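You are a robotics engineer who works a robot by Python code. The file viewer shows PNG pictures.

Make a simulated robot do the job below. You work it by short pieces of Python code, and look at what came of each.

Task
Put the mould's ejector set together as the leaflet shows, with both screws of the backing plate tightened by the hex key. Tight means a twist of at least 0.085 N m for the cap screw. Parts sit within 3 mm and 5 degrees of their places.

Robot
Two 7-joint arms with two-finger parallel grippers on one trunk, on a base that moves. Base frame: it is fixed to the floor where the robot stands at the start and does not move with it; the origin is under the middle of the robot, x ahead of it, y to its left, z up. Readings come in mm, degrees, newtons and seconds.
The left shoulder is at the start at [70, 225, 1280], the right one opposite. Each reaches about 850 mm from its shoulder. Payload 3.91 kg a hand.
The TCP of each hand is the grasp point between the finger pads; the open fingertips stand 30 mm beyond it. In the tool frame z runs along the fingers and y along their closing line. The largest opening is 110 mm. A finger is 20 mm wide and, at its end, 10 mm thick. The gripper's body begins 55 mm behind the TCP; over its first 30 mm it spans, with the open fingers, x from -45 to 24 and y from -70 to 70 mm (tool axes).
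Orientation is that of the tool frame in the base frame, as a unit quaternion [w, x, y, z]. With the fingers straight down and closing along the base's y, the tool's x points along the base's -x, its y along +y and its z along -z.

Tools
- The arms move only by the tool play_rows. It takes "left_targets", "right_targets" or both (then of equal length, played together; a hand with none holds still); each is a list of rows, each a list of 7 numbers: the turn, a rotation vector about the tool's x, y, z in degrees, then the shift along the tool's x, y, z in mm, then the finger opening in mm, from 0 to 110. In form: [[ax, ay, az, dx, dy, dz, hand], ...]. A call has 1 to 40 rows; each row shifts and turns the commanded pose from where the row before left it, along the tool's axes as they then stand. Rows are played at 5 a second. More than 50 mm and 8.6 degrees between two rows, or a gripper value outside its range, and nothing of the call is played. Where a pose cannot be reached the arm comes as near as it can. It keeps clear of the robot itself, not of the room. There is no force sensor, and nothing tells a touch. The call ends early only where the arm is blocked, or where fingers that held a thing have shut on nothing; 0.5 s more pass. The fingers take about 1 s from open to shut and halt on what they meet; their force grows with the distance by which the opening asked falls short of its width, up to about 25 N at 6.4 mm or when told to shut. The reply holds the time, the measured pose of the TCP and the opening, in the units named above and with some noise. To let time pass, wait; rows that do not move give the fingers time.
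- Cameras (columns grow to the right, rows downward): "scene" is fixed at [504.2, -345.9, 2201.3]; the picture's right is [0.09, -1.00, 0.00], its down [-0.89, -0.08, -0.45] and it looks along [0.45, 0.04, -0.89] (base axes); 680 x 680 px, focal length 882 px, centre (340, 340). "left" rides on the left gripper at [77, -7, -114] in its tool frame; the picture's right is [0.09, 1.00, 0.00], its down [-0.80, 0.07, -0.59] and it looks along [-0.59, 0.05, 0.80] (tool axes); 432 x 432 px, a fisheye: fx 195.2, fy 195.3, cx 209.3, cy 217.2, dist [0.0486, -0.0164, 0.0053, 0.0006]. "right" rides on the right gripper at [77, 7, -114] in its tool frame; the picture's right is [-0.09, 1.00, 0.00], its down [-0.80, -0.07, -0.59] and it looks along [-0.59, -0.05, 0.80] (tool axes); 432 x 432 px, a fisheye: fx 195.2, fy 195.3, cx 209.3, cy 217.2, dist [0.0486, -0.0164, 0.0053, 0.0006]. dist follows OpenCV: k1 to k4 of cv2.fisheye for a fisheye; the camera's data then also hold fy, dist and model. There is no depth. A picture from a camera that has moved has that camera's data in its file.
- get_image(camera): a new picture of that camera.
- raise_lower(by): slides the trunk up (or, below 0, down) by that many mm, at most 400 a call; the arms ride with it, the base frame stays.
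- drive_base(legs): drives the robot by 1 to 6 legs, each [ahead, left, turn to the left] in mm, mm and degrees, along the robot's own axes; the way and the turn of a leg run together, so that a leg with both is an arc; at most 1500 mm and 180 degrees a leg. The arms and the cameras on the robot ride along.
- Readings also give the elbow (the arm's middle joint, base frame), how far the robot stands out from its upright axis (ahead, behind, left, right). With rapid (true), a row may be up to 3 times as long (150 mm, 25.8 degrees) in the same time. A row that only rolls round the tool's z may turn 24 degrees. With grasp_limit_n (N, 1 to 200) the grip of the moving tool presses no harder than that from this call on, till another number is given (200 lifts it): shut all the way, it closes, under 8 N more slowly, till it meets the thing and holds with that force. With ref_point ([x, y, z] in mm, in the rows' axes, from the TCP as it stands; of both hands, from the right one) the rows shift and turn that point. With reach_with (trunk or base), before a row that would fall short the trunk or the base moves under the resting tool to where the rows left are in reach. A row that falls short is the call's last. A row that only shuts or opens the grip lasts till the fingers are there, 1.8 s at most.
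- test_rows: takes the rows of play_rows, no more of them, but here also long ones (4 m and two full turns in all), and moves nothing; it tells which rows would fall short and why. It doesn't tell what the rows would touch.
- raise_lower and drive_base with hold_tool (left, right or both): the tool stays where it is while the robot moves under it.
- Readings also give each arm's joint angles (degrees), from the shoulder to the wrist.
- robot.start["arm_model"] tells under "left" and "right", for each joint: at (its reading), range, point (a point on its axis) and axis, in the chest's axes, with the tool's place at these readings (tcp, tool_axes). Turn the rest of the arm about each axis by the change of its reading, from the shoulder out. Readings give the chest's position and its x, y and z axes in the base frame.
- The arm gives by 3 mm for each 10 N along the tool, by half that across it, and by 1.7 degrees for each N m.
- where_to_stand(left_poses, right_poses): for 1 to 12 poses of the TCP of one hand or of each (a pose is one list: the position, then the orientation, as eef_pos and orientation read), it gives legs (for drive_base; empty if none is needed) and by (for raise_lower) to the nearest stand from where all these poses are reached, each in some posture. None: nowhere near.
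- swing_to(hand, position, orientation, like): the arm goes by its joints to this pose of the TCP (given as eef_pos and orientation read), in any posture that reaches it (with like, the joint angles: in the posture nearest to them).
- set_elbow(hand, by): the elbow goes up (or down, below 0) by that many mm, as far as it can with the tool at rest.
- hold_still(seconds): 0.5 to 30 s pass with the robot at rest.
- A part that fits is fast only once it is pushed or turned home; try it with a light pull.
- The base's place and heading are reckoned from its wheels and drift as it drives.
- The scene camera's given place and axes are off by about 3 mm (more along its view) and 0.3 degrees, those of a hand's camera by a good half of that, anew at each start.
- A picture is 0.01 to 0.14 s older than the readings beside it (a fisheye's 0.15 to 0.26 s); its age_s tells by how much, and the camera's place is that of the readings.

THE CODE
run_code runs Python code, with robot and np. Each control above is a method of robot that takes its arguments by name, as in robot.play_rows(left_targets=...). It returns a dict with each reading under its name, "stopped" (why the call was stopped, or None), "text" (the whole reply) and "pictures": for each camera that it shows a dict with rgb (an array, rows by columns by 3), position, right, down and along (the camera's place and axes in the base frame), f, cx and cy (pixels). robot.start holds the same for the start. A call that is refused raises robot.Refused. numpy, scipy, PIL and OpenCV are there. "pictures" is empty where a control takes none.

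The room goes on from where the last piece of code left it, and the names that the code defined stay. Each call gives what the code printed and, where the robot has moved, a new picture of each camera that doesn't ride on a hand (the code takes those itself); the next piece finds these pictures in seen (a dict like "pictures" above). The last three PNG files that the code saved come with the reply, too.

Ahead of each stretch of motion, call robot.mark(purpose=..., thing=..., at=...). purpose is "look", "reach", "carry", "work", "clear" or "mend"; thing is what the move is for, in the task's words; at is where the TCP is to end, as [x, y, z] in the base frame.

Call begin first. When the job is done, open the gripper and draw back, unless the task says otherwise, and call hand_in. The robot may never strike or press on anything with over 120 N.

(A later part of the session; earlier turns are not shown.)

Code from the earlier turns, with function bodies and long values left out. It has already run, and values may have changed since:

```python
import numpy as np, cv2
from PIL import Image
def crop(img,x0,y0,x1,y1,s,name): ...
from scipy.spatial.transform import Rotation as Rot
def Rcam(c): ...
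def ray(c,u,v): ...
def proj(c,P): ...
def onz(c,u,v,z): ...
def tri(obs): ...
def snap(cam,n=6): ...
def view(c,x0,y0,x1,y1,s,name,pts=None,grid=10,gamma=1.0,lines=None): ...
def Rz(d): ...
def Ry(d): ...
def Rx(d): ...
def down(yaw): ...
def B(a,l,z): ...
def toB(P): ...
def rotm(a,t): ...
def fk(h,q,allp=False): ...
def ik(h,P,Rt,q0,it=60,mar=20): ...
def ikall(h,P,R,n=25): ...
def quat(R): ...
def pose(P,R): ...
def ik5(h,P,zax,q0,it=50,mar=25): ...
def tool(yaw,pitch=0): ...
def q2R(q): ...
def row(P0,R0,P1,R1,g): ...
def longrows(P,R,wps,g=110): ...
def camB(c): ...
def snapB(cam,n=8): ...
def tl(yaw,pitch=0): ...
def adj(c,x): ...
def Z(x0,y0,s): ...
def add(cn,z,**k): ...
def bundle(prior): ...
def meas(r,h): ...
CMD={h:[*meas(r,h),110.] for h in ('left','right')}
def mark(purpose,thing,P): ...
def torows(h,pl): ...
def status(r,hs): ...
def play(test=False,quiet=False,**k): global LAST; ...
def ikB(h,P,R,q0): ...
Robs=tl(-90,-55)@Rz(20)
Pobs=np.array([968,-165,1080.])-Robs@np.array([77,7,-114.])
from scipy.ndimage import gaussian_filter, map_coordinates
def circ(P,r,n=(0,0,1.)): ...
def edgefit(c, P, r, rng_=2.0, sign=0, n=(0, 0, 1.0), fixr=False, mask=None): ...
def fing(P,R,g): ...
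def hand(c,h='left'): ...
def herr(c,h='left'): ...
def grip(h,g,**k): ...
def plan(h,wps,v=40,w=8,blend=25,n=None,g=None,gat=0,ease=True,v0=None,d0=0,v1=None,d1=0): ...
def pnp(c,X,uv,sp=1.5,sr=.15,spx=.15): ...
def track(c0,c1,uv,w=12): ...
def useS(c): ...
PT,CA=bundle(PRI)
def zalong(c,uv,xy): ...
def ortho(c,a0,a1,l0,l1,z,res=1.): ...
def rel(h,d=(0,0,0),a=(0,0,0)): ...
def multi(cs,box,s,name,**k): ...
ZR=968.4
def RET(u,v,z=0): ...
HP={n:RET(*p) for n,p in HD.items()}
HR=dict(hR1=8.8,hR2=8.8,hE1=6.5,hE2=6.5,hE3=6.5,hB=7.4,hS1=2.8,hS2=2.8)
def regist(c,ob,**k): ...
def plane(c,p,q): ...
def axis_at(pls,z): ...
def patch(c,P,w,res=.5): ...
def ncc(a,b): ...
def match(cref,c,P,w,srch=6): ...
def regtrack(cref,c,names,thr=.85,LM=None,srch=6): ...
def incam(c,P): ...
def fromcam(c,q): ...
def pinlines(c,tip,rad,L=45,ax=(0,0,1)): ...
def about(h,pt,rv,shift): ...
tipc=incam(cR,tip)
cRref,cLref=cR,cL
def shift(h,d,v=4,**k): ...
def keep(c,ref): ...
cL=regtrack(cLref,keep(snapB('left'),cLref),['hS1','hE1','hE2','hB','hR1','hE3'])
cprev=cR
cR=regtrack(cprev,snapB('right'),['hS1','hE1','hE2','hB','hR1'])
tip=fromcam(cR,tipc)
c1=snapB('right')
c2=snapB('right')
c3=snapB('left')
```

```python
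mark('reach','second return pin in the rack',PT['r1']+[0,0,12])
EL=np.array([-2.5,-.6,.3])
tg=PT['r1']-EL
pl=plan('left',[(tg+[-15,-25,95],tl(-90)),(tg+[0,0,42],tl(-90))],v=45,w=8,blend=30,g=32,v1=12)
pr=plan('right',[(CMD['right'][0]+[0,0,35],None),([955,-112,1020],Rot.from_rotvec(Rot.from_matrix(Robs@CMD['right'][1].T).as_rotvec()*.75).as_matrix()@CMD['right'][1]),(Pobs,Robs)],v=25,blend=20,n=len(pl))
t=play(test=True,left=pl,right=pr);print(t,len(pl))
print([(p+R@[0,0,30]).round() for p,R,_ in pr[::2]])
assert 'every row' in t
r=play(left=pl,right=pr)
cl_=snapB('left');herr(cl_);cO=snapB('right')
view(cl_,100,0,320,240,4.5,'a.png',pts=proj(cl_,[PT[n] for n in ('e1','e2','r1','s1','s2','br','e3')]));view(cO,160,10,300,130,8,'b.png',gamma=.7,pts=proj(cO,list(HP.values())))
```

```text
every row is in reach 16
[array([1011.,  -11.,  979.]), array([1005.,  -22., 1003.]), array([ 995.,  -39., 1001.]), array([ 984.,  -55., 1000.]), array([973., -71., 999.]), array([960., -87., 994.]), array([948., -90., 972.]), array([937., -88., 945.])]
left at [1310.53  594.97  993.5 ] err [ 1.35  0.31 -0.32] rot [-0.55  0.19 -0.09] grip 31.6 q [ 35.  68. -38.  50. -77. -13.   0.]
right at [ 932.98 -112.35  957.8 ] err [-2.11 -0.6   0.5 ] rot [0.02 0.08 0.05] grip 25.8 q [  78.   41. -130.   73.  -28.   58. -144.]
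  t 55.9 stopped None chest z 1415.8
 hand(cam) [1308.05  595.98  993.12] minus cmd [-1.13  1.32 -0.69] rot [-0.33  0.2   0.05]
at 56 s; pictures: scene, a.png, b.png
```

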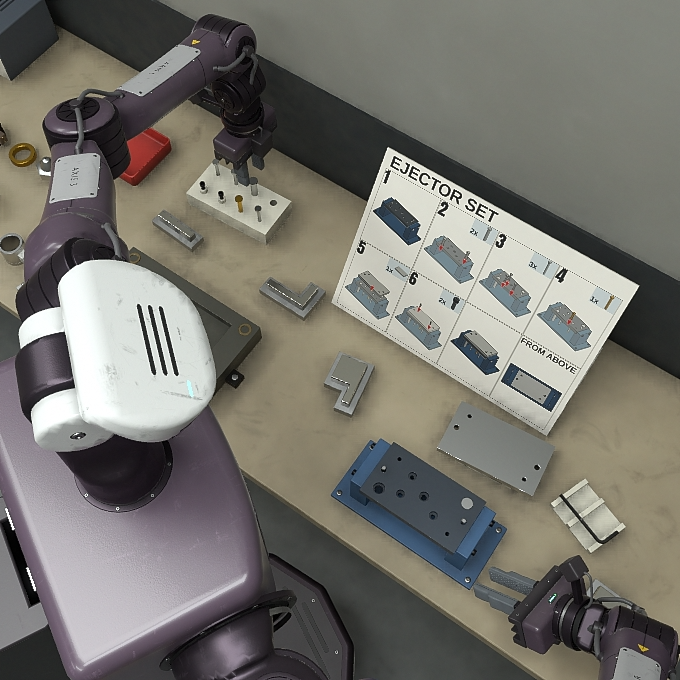

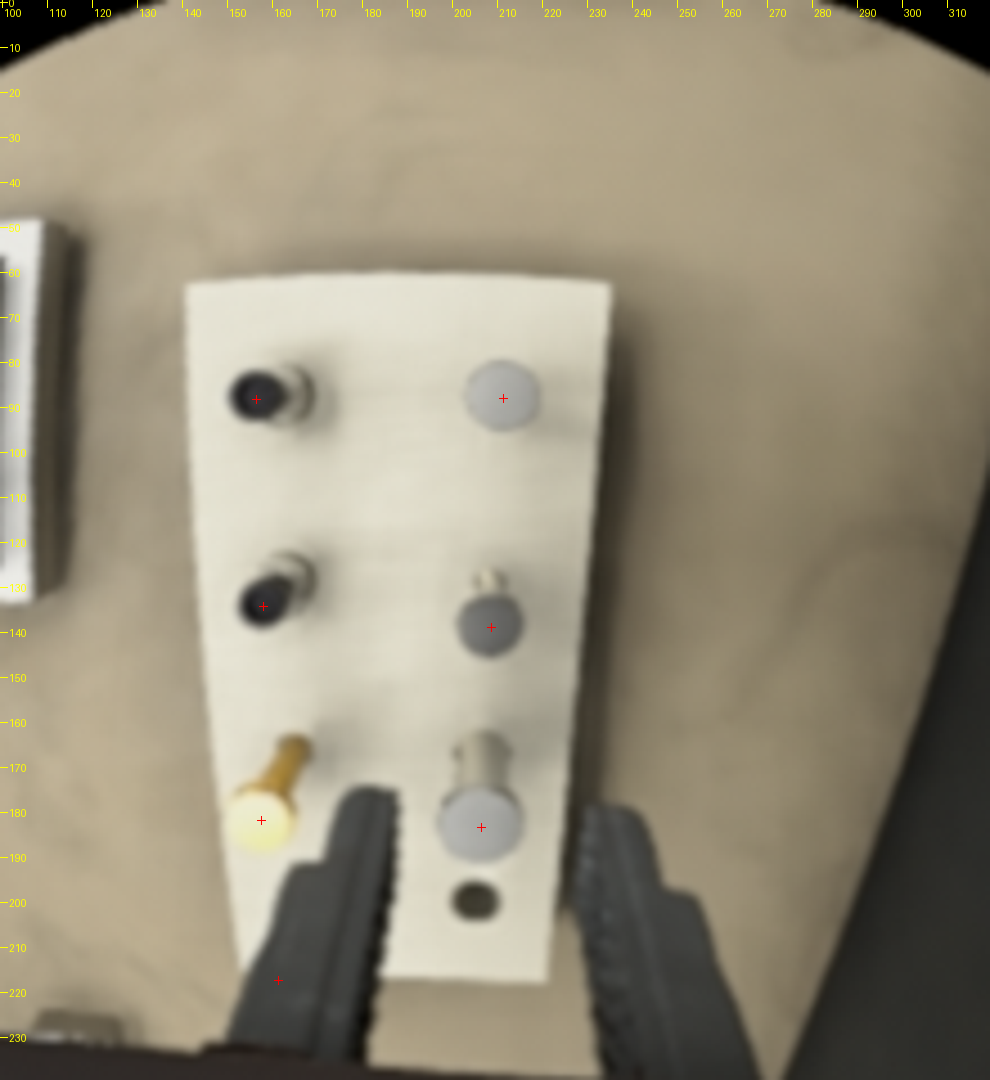

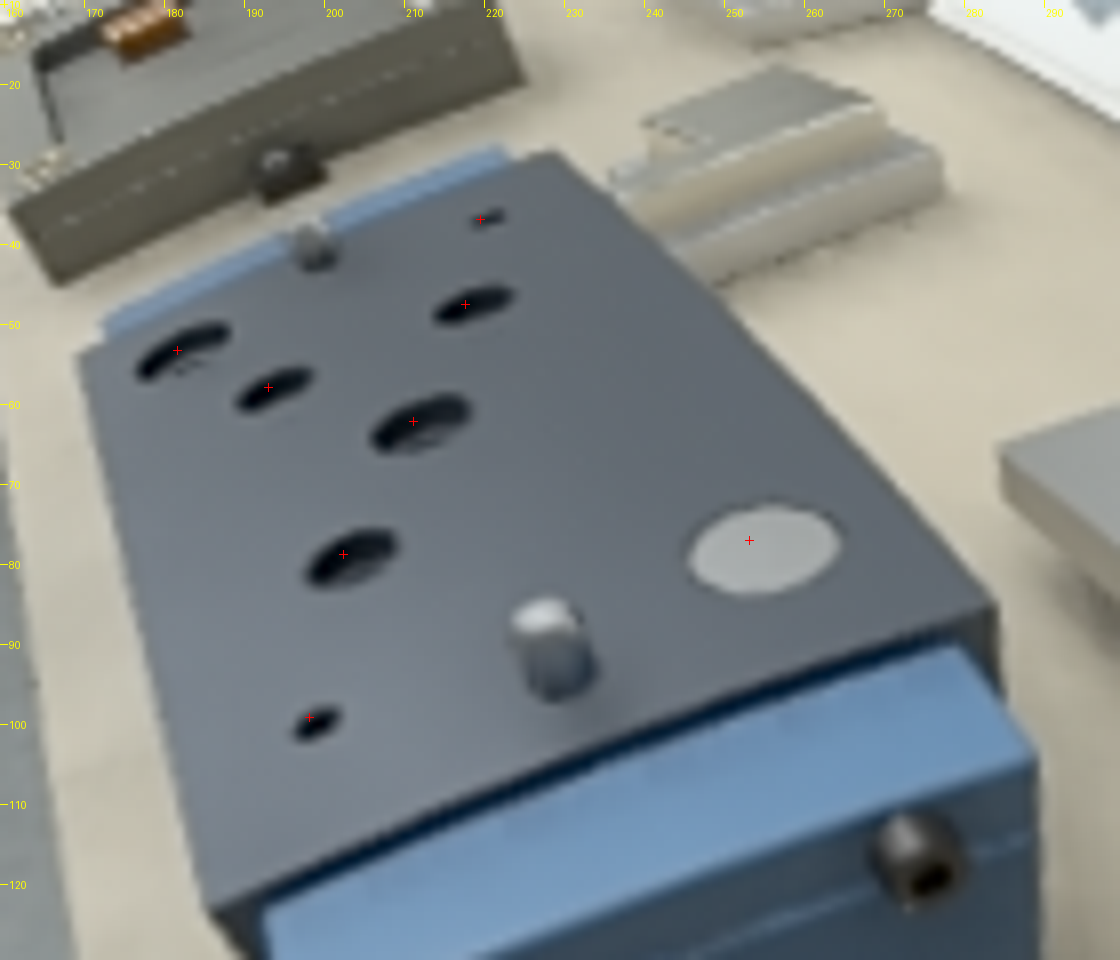

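```python
z=Z(160,10,8);cO=regist(cO,dict(hR1=z(184,353),hS1=z(488,219),hE2=z(274,389),hE1=z(473,305),hB=z(421,425),hE3=z(352,559),hR2=z(765,549),hS2=z(317,724)));cOref=cO
def headrel(c,n,rad):
    P,R=hand(c);Ph,rr,e=edgefit(c,PT[n],rad,rng_=3);Ph,rr,e=edgefit(c,Ph,rad);q=R.T@(Ph-P);print('  head in tool',q,'r',round(rr,2),'fit',round(e,2));return q
q=headrel(cl_,'r1',8.4)
r=play(left=plan('left',[rel('left',(q[0]-.7,q[1],12)),rel('left',(q[0]-.7,q[1],q[2]-12))],v=9,blend=6))
c1=snapB('left');herr(c1);q=headrel(c1,'r1',8.4);P,R=hand(c1)
view(c1,170,150,250,230,9,'a.png',pts=proj(c1,[P+R@[0,0,12]]+fing(P,R,35)),gamma=.8)
```

```text
reg rms 0.13 shift [-0.69  3.22 -0.73]
  head in tool [-0.82 -1.51 41.02] r 9.03 fit 0.07
left at [1307.7   592.45  962.6 ] err [ 0.03 -0.69 -2.2 ] rot [-0.55  0.19 -0.09] grip 31.6 q [ 34.  65. -39.  46. -74. -13.  -2.]
  t 57.8 stopped None chest z 1415.8
 hand(cam) [1305.92  592.42  964.08] minus cmd [-1.75 -0.71 -0.73] rot [-0.44  0.21 -0.01]
  head in tool [-0.43 -0.42 11.96] r 8.71 fit 0.11
at 58 s; pictures: scene, a.png
```

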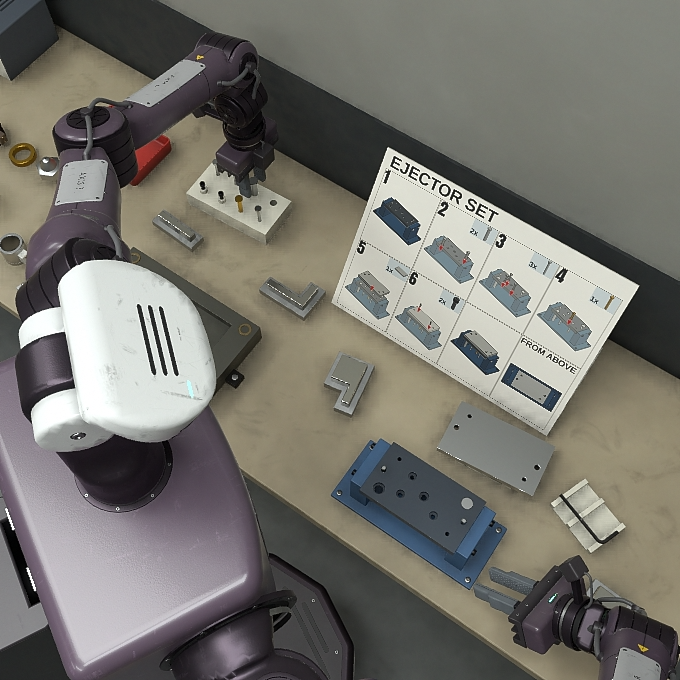

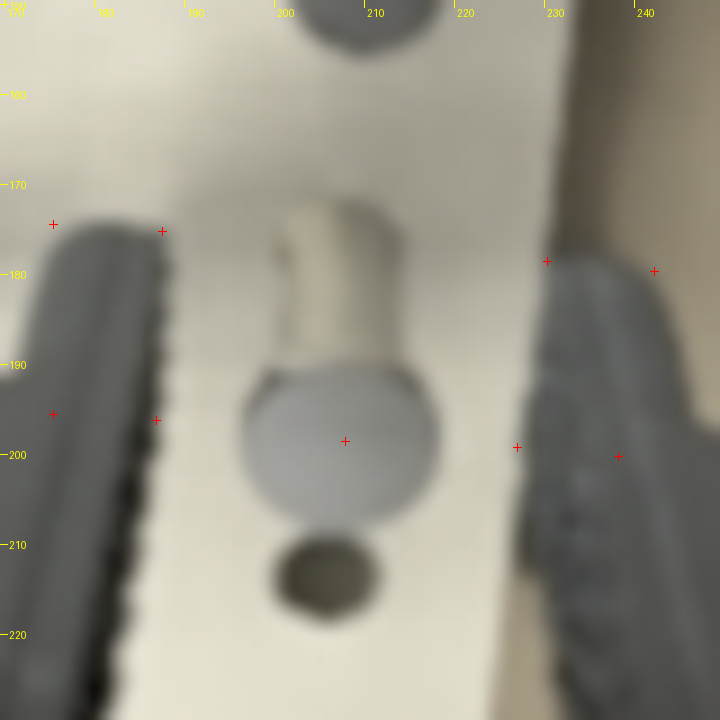

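```python
r=grip('left',0);c2=snapB('left')
mark('carry','second return pin to its hole in the retainer plate',HP['hR1']+[0,0,31])
r=shift('left',[0,0,44],v=9);c3=snapB('left');herr(c3)
multi([c2,c3],(175,145,245,225),9,'a.png',gamma=.8)
```

```text
left at [1307.55  592.71  962.3 ] err [-0.12 -0.43 -2.5 ] rot [-0.4   0.23 -0.09] grip 15.8 q [ 34.  65. -39.  46. -74. -13.  -2.]
  t 59.2 stopped None chest z 1415.8
left at [1307.5  592.8 1007.6] err [-0.17 -0.34 -1.2 ] rot [-0.4   0.23 -0.09] grip 15.8 q [ 34.  70. -37.  53. -79. -12.   2.]
  t 61.1 stopped None chest z 1415.8
 hand(cam) [1306.12  593.42 1007.87] minus cmd [-1.55  0.29 -0.93] rot [-0.44  0.23 -0.1 ]
at 61 s; pictures: scene, a.png
```

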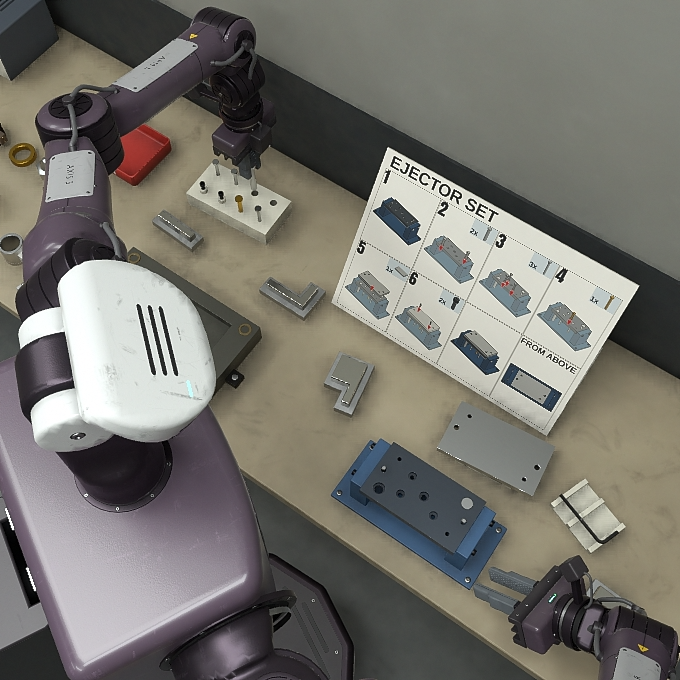

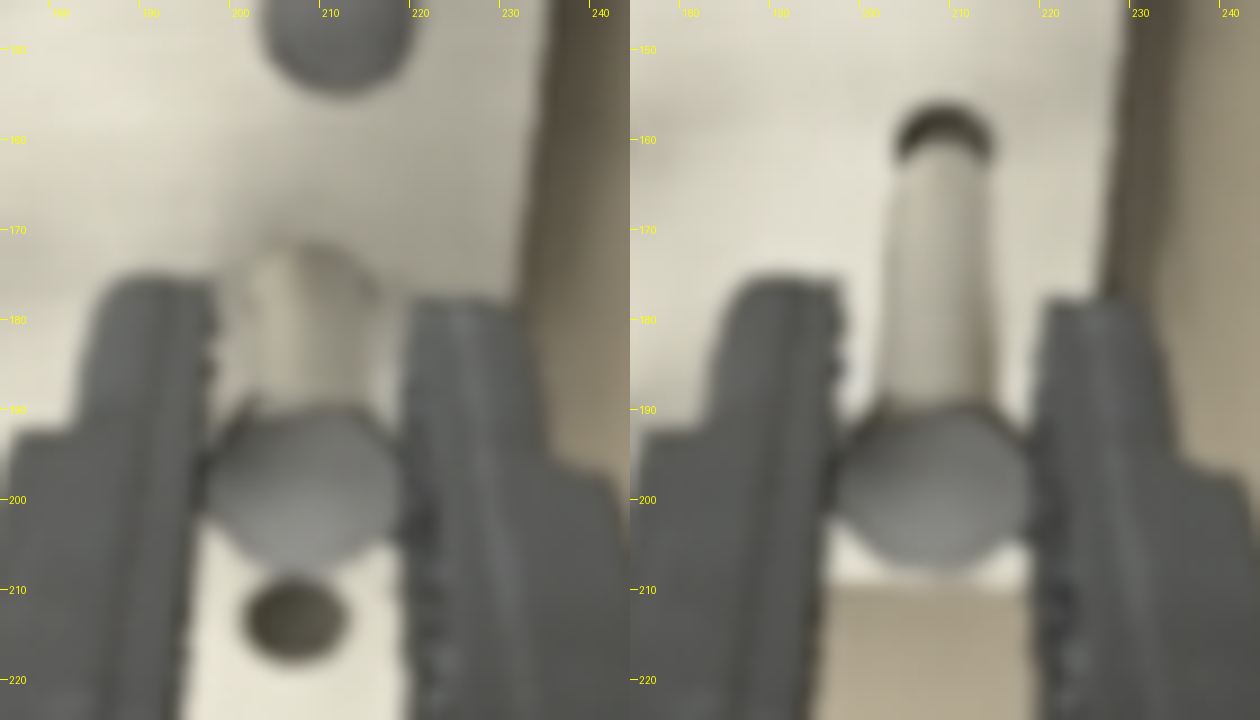

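```python
def carry(n,hz=85.5,off=(0,0,0),v=34,yaw=-180):
    p0=CMD['left'][0];tg=HP[n]+[0,0,hz]-np.array(off)
    pl=plan('left',[([p0[0],p0[1],1056],None),(tg+[0,0,16],tl(yaw)),(tg,None)],v=v,blend=20,v0=12,d0=10,v1=7,d1=8)
    t=play(test=True,left=pl);assert 'every row' in t,t
    return play(left=pl)
r=carry('hR1',off=(0,1.5,0))
cl_=snapB('left');herr(cl_);cO=keep(snapB('right'),cOref)
view(cl_,170,80,350,235,7,'a.png',gamma=.7,pts=proj(cl_,list(HP.values())));view(cO,155,0,235,75,13,'b.png',gamma=.7,lines=pinlines(cO,HP['hR1'],6)[:2],pts=proj(cO,list(HP.values())))
```

```text
left at [ 954.5   102.85 1054.2 ] err [-1.09 -0.99  0.3 ] rot [-0.22 -0.06  0.07] grip 15.8 q [  93.   15. -112.  115.  -69.   -7.   37.]
  t 67.3 stopped None chest z 1414.4
 hand(cam) [ 953.62  104.44 1053.51] minus cmd [-1.97  0.6  -0.39] rot [-0.15 -0.08 -0.01]
at 67 s; pictures: scene, a.png, b.png
```

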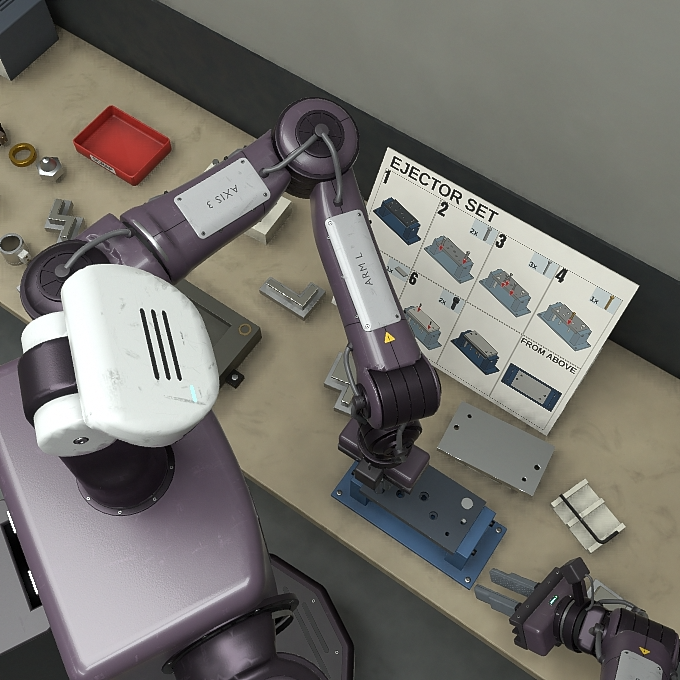

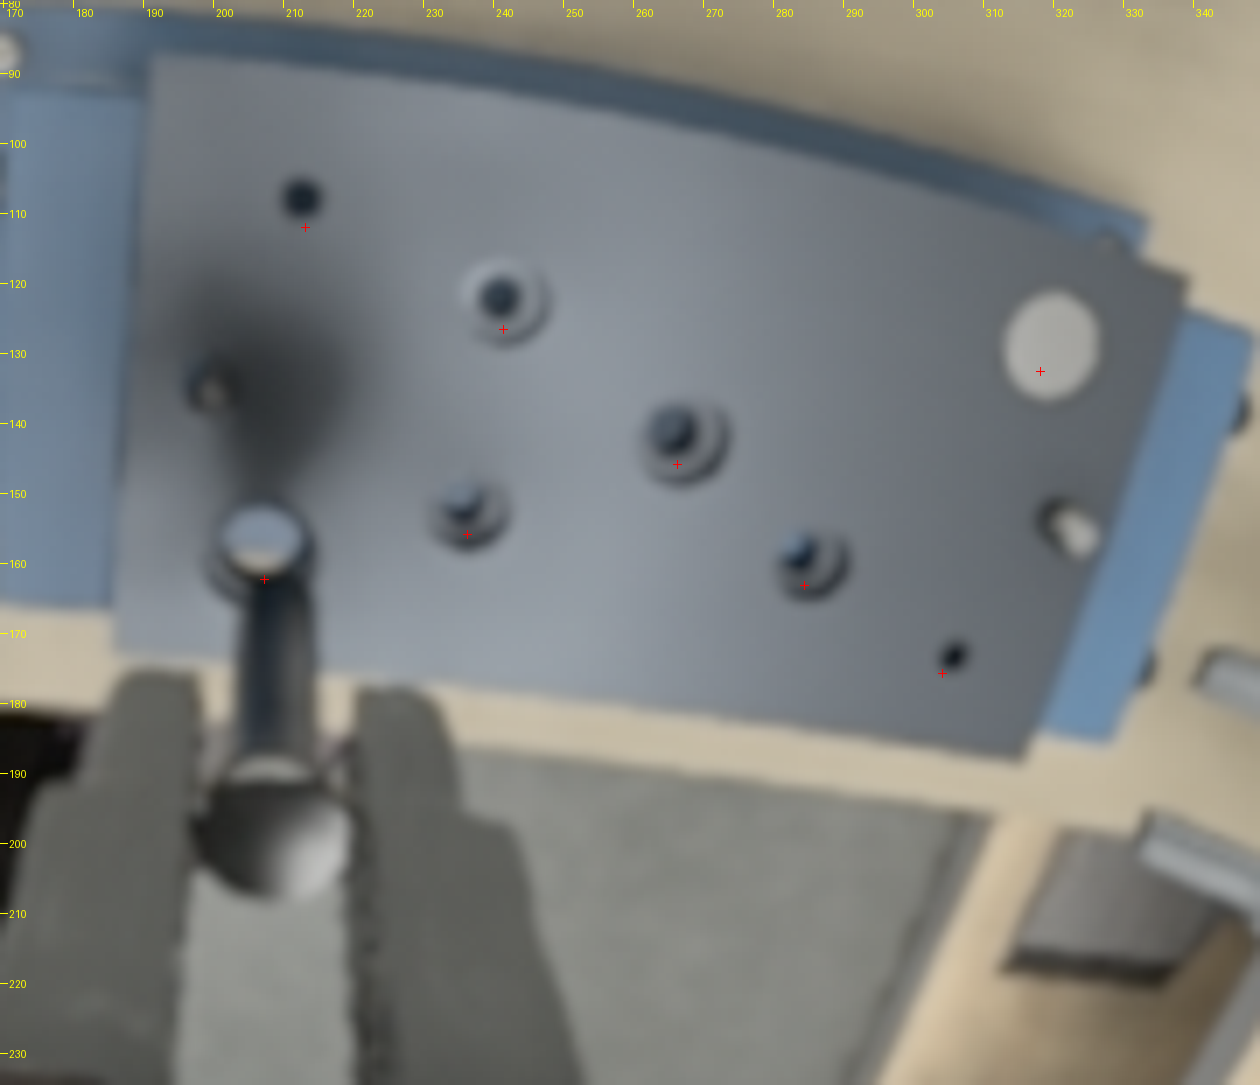

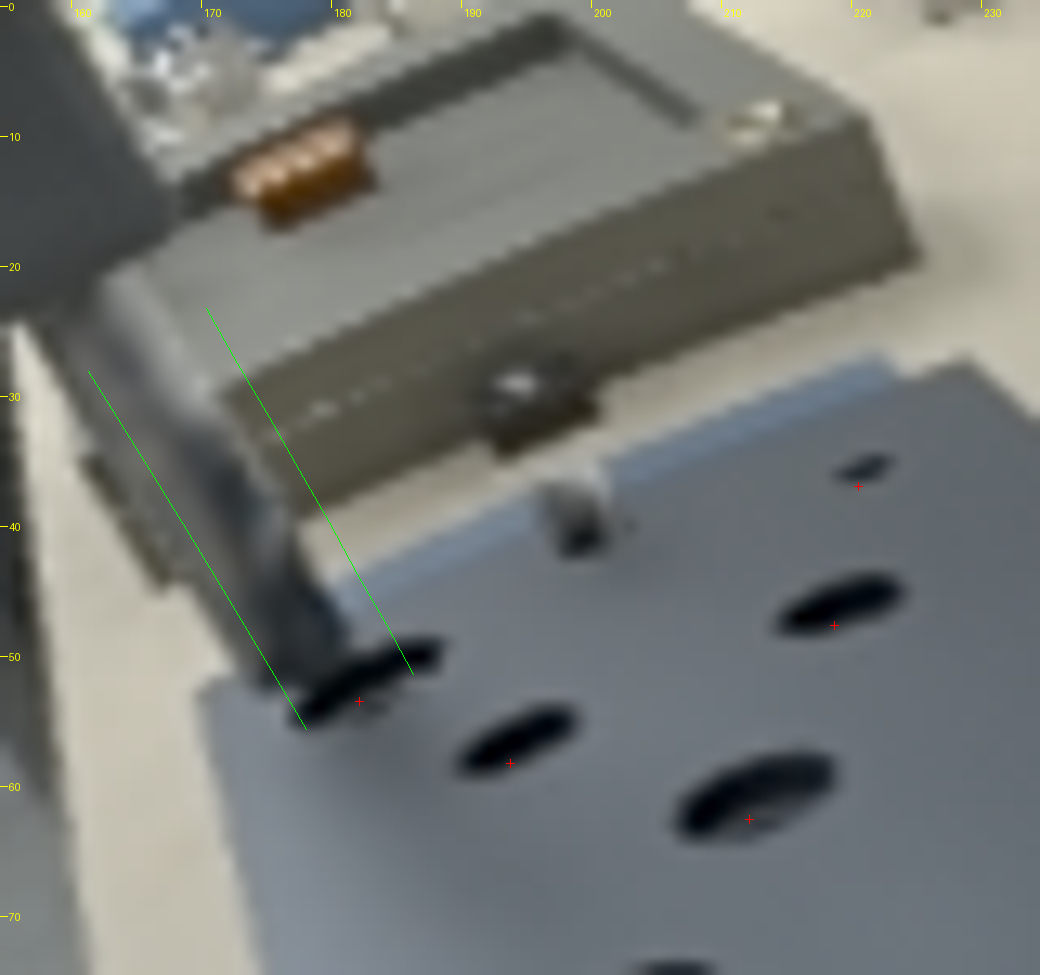

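```python
z=Z(170,80,7)
cl_=regist(cl_,dict(hS1=z(302,198),hS2=z(954,656),hR2=z(1051,345),hE1=z(505,301),hB=z(686,442),hE2=z(470,514),hE3=z(813,566)));cLref=cl_
cO=regtrack(cOref,cO,['hS1','hE1','hE2','hB','hE3','hS2','hR2'])
def pinfit(c,P0,rad,z0,z1,srch=4,slope=.06):
    P0=np.array(P0,float);s=np.cross([0,0,1],P0-c['position']);s/=np.linalg.norm(s)
    zs=np.linspace(z0,z1,30);ss=np.arange(-(rad+srch+4),rad+srch+4,.1);zm=(z0+z1)/2
    X=P0+ss[None,:,None]*s+zs[:,None,None]*np.array([0,0,1.]);uv=proj(c,X)
    I=np.stack([map_coordinates(c['img'][...,k],[uv[...,1],uv[...,0]],order=3) for k in range(3)],-1)
    G=np.linalg.norm(np.gradient(I,axis=1),axis=2);G=np.sqrt(G);best=(-1,)
    os_=np.arange(-srch,srch,.05)
    for m in np.arange(-slope,slope+1e-9,.004):
        sc=[]
        for k in (1,-1):
            col=(os_[:,None]+m*(zs-zm)[None,:]+k*rad-ss[0])/.1;sc.append(map_coordinates(G,[np.broadcast_to(np.arange(30),col.shape),col],order=1).mean(1))
        t=sc[0]*sc[1];i=t.argmax()
        if t[i]>best[0]: best=(t[i],os_[i],m)
    _,o,m=best;A=P0+(o+m*(z0-zm))*s+[0,0,z0];Bq=P0+(o+m*(z1-zm))*s+[0,0,z1]
    n=np.cross(A-c['position'],Bq-c['position']);n/=np.linalg.norm(n)
    return n,n@c['position']
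def box(c,P,up=35,m=14):
    uv=proj(c,[P,P+[0,0,up]]);lo=np.maximum(np.floor(uv.min(0)-m),0).astype(int);hi=np.ceil(uv.max(0)+m).astype(int);return int(lo[0]),int(lo[1]),int(hi[0]),int(hi[1])
def pair(items,name,H=700):
    ims=[]
    for c,b,k in items:
        view(c,*b,H/(b[3]-b[1]),'/tmp/t.bmp',gamma=k.pop('gamma',.7),**k);im=Image.open('/tmp/t.bmp');ims.append(np.array(im.resize((im.width,H))))
    Image.fromarray(np.hstack(ims)).save(name)
def pinmeas(cl,co,n,rad,ztip,g=(0,0),zl=(8,36),zo=(6,34),show=True,srch=4):
    P0=HP[n]+[g[0],g[1],0];z=max(ztip,0)
    pls=[pinfit(cl,P0,rad,z+zl[0],ztip+zl[1],srch),pinfit(co,P0,rad,z+zo[0],ztip+zo[1],srch)]
    tip=axis_at(pls,HP[n][2]+ztip);ax=axis_at(pls,HP[n][2]+ztip+50)-tip;ax/=np.linalg.norm(ax)
    print('  tip-hole',tip-HP[n],'lean deg',np.degrees(ax[:2]),'mid',(tip+20*ax-HP[n])[:2],'hand-hole',hand(cl)[0]-HP[n])
    if show: pair([(c,box(c,HP[n]),dict(lines=pinlines(c,tip,rad,35,ax),pts=proj(c,circ(HP[n],HR[n])[::10]))) for c in (cl,co)],'a.png')
    return tip,ax
tip,ax=pinmeas(cl_,cO,'hR1',6,hand(cl_)[0][2]-ZR-80.5,g=(-2,-1))
```

```text
reg rms 0.17 shift [-4.51 -0.66 -3.16]
  track {'hS1': 0.97, 'hE1': 0.99, 'hE2': 0.96, 'hB': 0.99, 'hE3': 0.99, 'hS2': 0.96, 'hR2': 0.99} rms 0.1 shift [-1.39 -2.39 -0.9 ]
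  tip-hole [-4.57 -1.97  1.41] lean deg [ 0.52 -1.31] mid [-4.39 -2.43] hand-hole [-6.43 -1.59 81.91]
at 67 s; pictures: a.png
```

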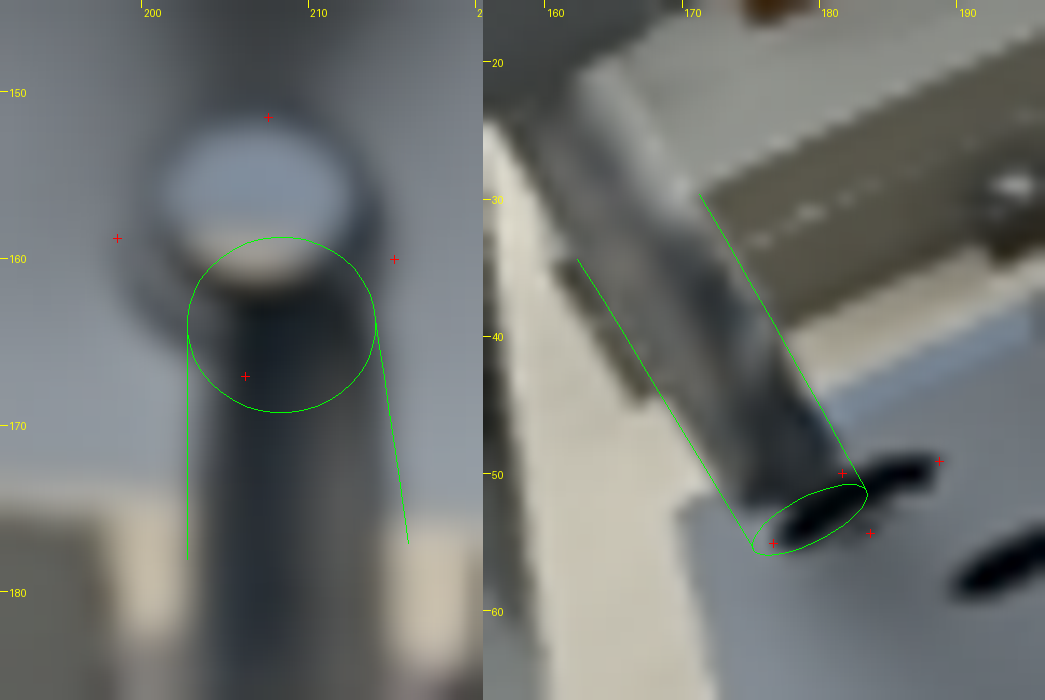

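```python
def pinfit(c,P0,rad,z0,z1,srch=4,slope=.048):
    P0=np.array(P0,float);s=np.cross([0,0,1],P0-c['position']);s/=np.linalg.norm(s)
    zs=np.linspace(z0,z1,30);ss=np.arange(-(rad+srch+4),rad+srch+4,.1);zm=(z0+z1)/2
    X=P0+ss[None,:,None]*s+zs[:,None,None]*np.array([0,0,1.]);uv=proj(c,X)
    I=np.stack([map_coordinates(c['img'][...,k],[uv[...,1],uv[...,0]],order=3) for k in range(3)],-1)
    G=np.sqrt(np.linalg.norm(np.gradient(I,axis=1),axis=2));best=(-1,);os_=np.arange(-srch,srch,.05)
    for m in np.arange(-slope,slope+1e-9,.004):
        col=(ss[:,None]+m*(zs-zm)[None,:]-ss[0])/.1;pr=map_coordinates(G,[np.broadcast_to(np.arange(30),col.shape),col],order=1).mean(1)
        for rr in np.arange(rad-1.0,rad+.41,.1):
            t=np.interp(os_+rr,ss,pr)*np.interp(os_-rr,ss,pr)*(1-15*m*m);i=t.argmax()
            if t[i]>best[0]: best=(t[i],os_[i],m,rr)
    _,o,m,rr=best;A=P0+(o+m*(z0-zm))*s+[0,0,z0];Bq=P0+(o+m*(z1-zm))*s+[0,0,z1];print('   fit r',round(rr,2),end='')
    n=np.cross(A-c['position'],Bq-c['position']);n/=np.linalg.norm(n)
    return n,n@c['position']
tip,ax=pinmeas(cl_,cO,'hR1',6,hand(cl_)[0][2]-ZR-76.5,g=(-5,-1.5))
P,R=hand(cl_);print(R.T@(tip-P),R[:,2])
```

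```text
fit r 5.5   fit r 6.2  tip-hole [-4.34 -2.82  5.41] lean deg [-0.04  0.92] mid [-4.35 -2.5 ] hand-hole [-6.43 -1.59 81.91]
[ 1.94  0.9  76.51] [ 0. -0. -1.]
at 67 s; pictures: a.png
```

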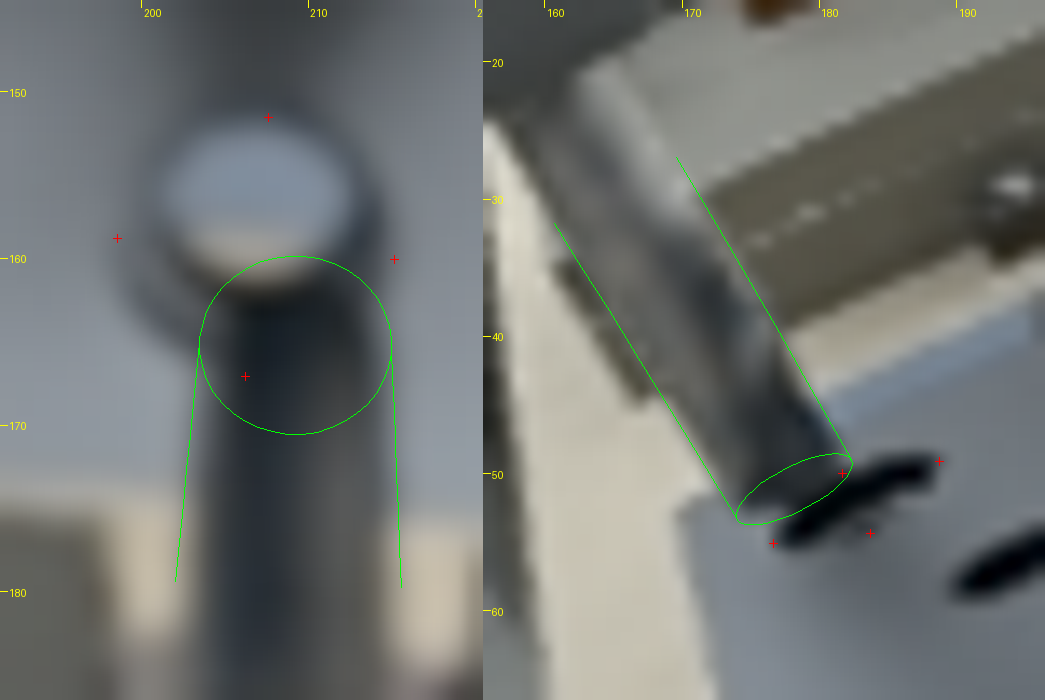

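```python
ALLH=list(HP)
def both(n,srch=7):
    global cLp,cOp
    c=snapB('left');c=adj(c,np.r_[CORR,0,0,0]);cl=regtrack(cLp,c,[k for k in ALLH if k!=n],srch=srch)
    co=regtrack(cOp,keep(snapB('right'),cOp),[k for k in ALLH if k!=n]);cLp,cOp=cl,co;return cl,co
CORR=np.array([-4,-.7,-2.5]);cLp,cOp=cl_,cO
r=shift('left',[4.6,2.5,-5.5],v=4)
cl_,cO=both('hR1');tip,ax=pinmeas(cl_,cO,'hR1',6,hand(cl_)[0][2]-ZR-76,srch=2.5)
```

```text
left at [ 960.45  106.34 1049.4 ] err [ 0.26 -0.    1.  ] rot [-0.22 -0.06  0.07] grip 15.8 q [  93.   16. -113.  115.  -68.   -8.   36.]
  t 68.3 stopped None chest z 1414.4
  track {'hR2': 1.0, 'hE1': 0.9, 'hE2': 0.99, 'hE3': 0.98, 'hB': 0.99, 'hS1': 0.98, 'hS2': 1.0} rms 0.17 shift [ 1.   -0.92  0.48]
  track {'hR2': 1.0, 'hE1': 1.0, 'hE2': 0.99, 'hE3': 0.99, 'hB': 1.0, 'hS1': 1.0, 'hS2': 1.0} rms 0.05 shift [ 0.1  -0.11  0.15]
   fit r 5.7   fit r 6.1  tip-hole [ 0.23 -0.38  2.25] lean deg [-0.91 -0.08] mid [-0.09 -0.41] hand-hole [-1.65  0.34 78.25]
at 68 s; pictures: scene, a.png
```

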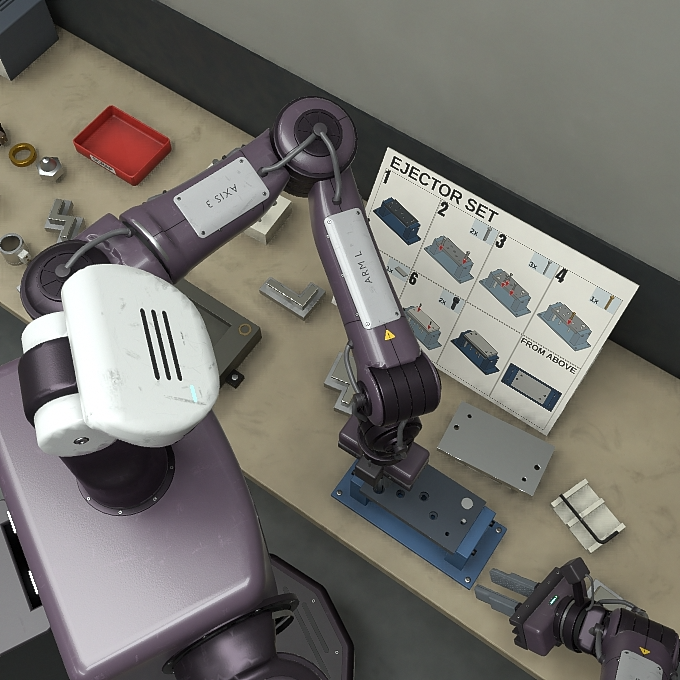

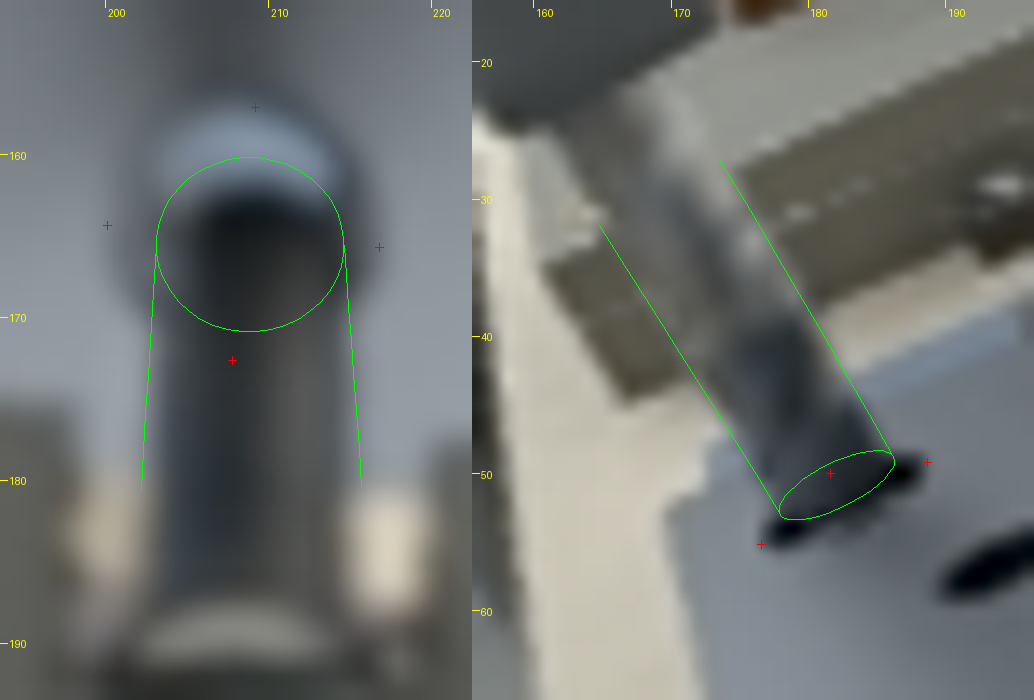

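```python
cprev=cl_
r=shift('left',[0.1,.35,-11],v=3)
cl_,cO=both('hR1');tip,ax=pinmeas(cl_,cO,'hR1',6,hand(cl_)[0][2]-ZR-76,srch=2.5)
multi([cprev,cl_],(185,150,235,220),10,'b.png',gamma=.7)
```

```text
left at [ 960.54  106.39 1036.6 ] err [ 0.25 -0.3  -0.8 ] rot [-0.25  0.05  0.07] grip 15.8 q [  91.   16. -114.  114.  -67.   -9.   35.]
  t 69.7 stopped None chest z 1414.4
  track {'hR2': 1.0, 'hE1': 0.95, 'hE2': 0.99, 'hE3': 1.0, 'hB': 0.99, 'hS1': 0.99, 'hS2': 1.0} rms 0.11 shift [-1.56  0.01  0.39]
  track {'hR2': 0.99, 'hE1': 1.0, 'hE2': 1.0, 'hE3': 1.0, 'hB': 1.0, 'hS1': 0.99, 'hS2': 1.0} rms 0.05 shift [-0.31 -0.45  0.03]
   fit r 5.7   fit r 5.7  tip-hole [ 1.09 -0.17 -8.99] lean deg [-2.11  1.04] mid [0.35 0.19] hand-hole [-0.87  1.23 67.01]
at 70 s; pictures: scene, a.png, b.png
```

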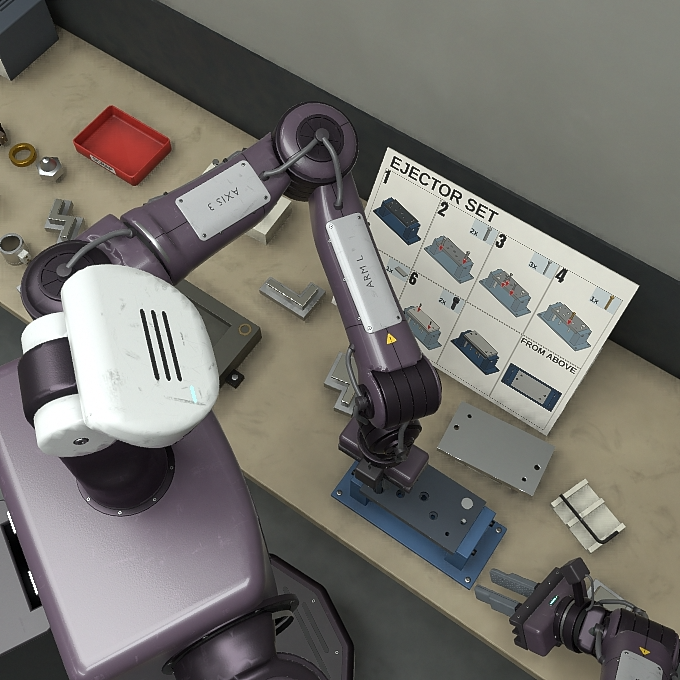

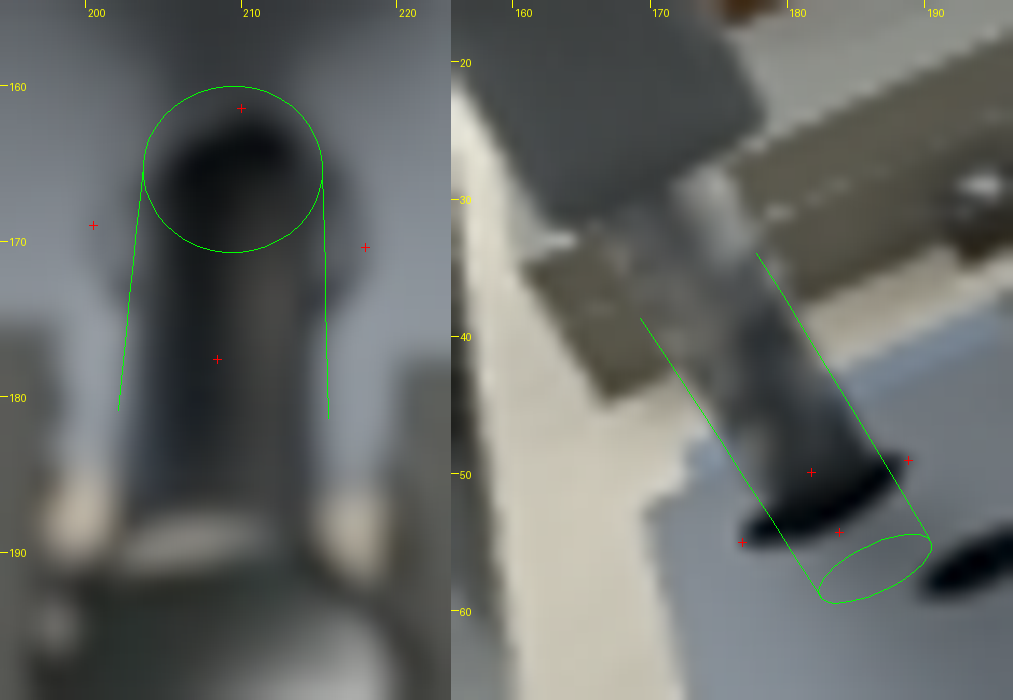

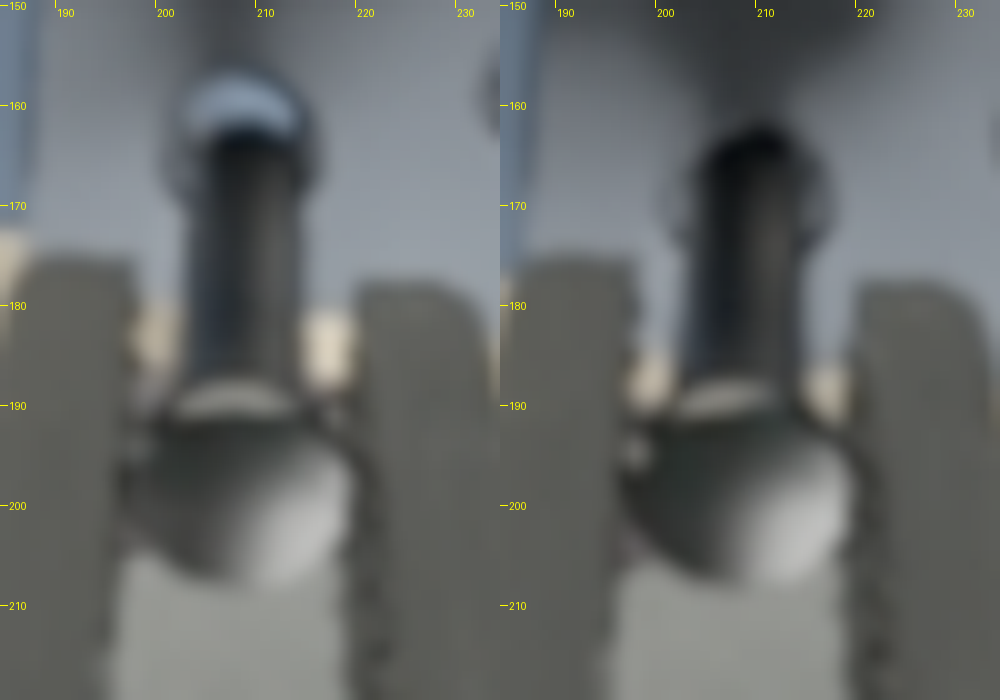

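```python
r=shift('left',[0,-.4,-35.5],v=10)
c1=snapB('left');o1=snapB('right')
mark('clear','second return pin',CMD['left'][0]+[0,0,30])
r=grip('left',28);c2=snapB('left');o2=snapB('right')
multi([c1,c2],(175,155,245,225),8,'a.png',gamma=.7);multi([o1,o2],(155,20,225,80),8,'b.png',gamma=.7)
def toRack(n,thing,hz=42,g=28,yaw=-90):
    mark('reach',thing,PT[n]+[0,0,12]);tg=PT[n]-EL;p0=CMD['left'][0]
    pl=plan('left',[([p0[0],p0[1],max(1040,p0[2]+30)],None),([tg[0]-8,tg[1]-12,1022],tl(yaw)),(tg+[0,0,hz],None)],v=46,blend=22,v0=14,d0=5,v1=12,g=g,gat=.3)
    t=play(test=True,left=pl);assert 'every row' in t,t
    return play(left=pl)
EL=np.array([-1.5,0.5,-.7])
r=toRack('e3','first ejector pin in the rack')
c1=snapB('left');herr(c1);q=headrel(c1,'e3',6.1);view(c1,150,60,300,235,6,'c.png',pts=proj(c1,[hand(c1)[0]+hand(c1)[1]@q]))
```

```text
left at [ 958.74  106.52 1002.2 ] err [-1.55  0.23  0.3 ] rot [-0.47 -0.01 -0.05] grip 15.8 q [  87.   15. -117.  110.  -64.  -12.   32.]
  t 71.3 stopped None chest z 1414.4
left at [ 959.08  106.94 1002.3 ] err [-1.21  0.65  0.4 ] rot [-0.22 -0.06  0.07] grip 27.5 q [  87.   15. -117.  110.  -64.  -12.   32.]
  t 72.4 stopped None chest z 1414.4
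left at [1266.13  551.58  993.9 ] err [ 0.58 -0.26 -1.23] rot [-0.31 -0.08 -0.09] grip 27.5 q [  88.   80. -119.   78.  -59.    6.   28.]
  t 77.2 stopped None chest z 1416.1
 hand(cam) [1264.39  551.28  994.06] minus cmd [-1.16 -0.57 -1.07] rot [-0.34 -0.03 -0.2 ]
  head in tool [ 0.63 -0.32 41.63] r 6.39 fit 0.14
at 77 s; pictures: scene, a.png, b.png, c.png
```

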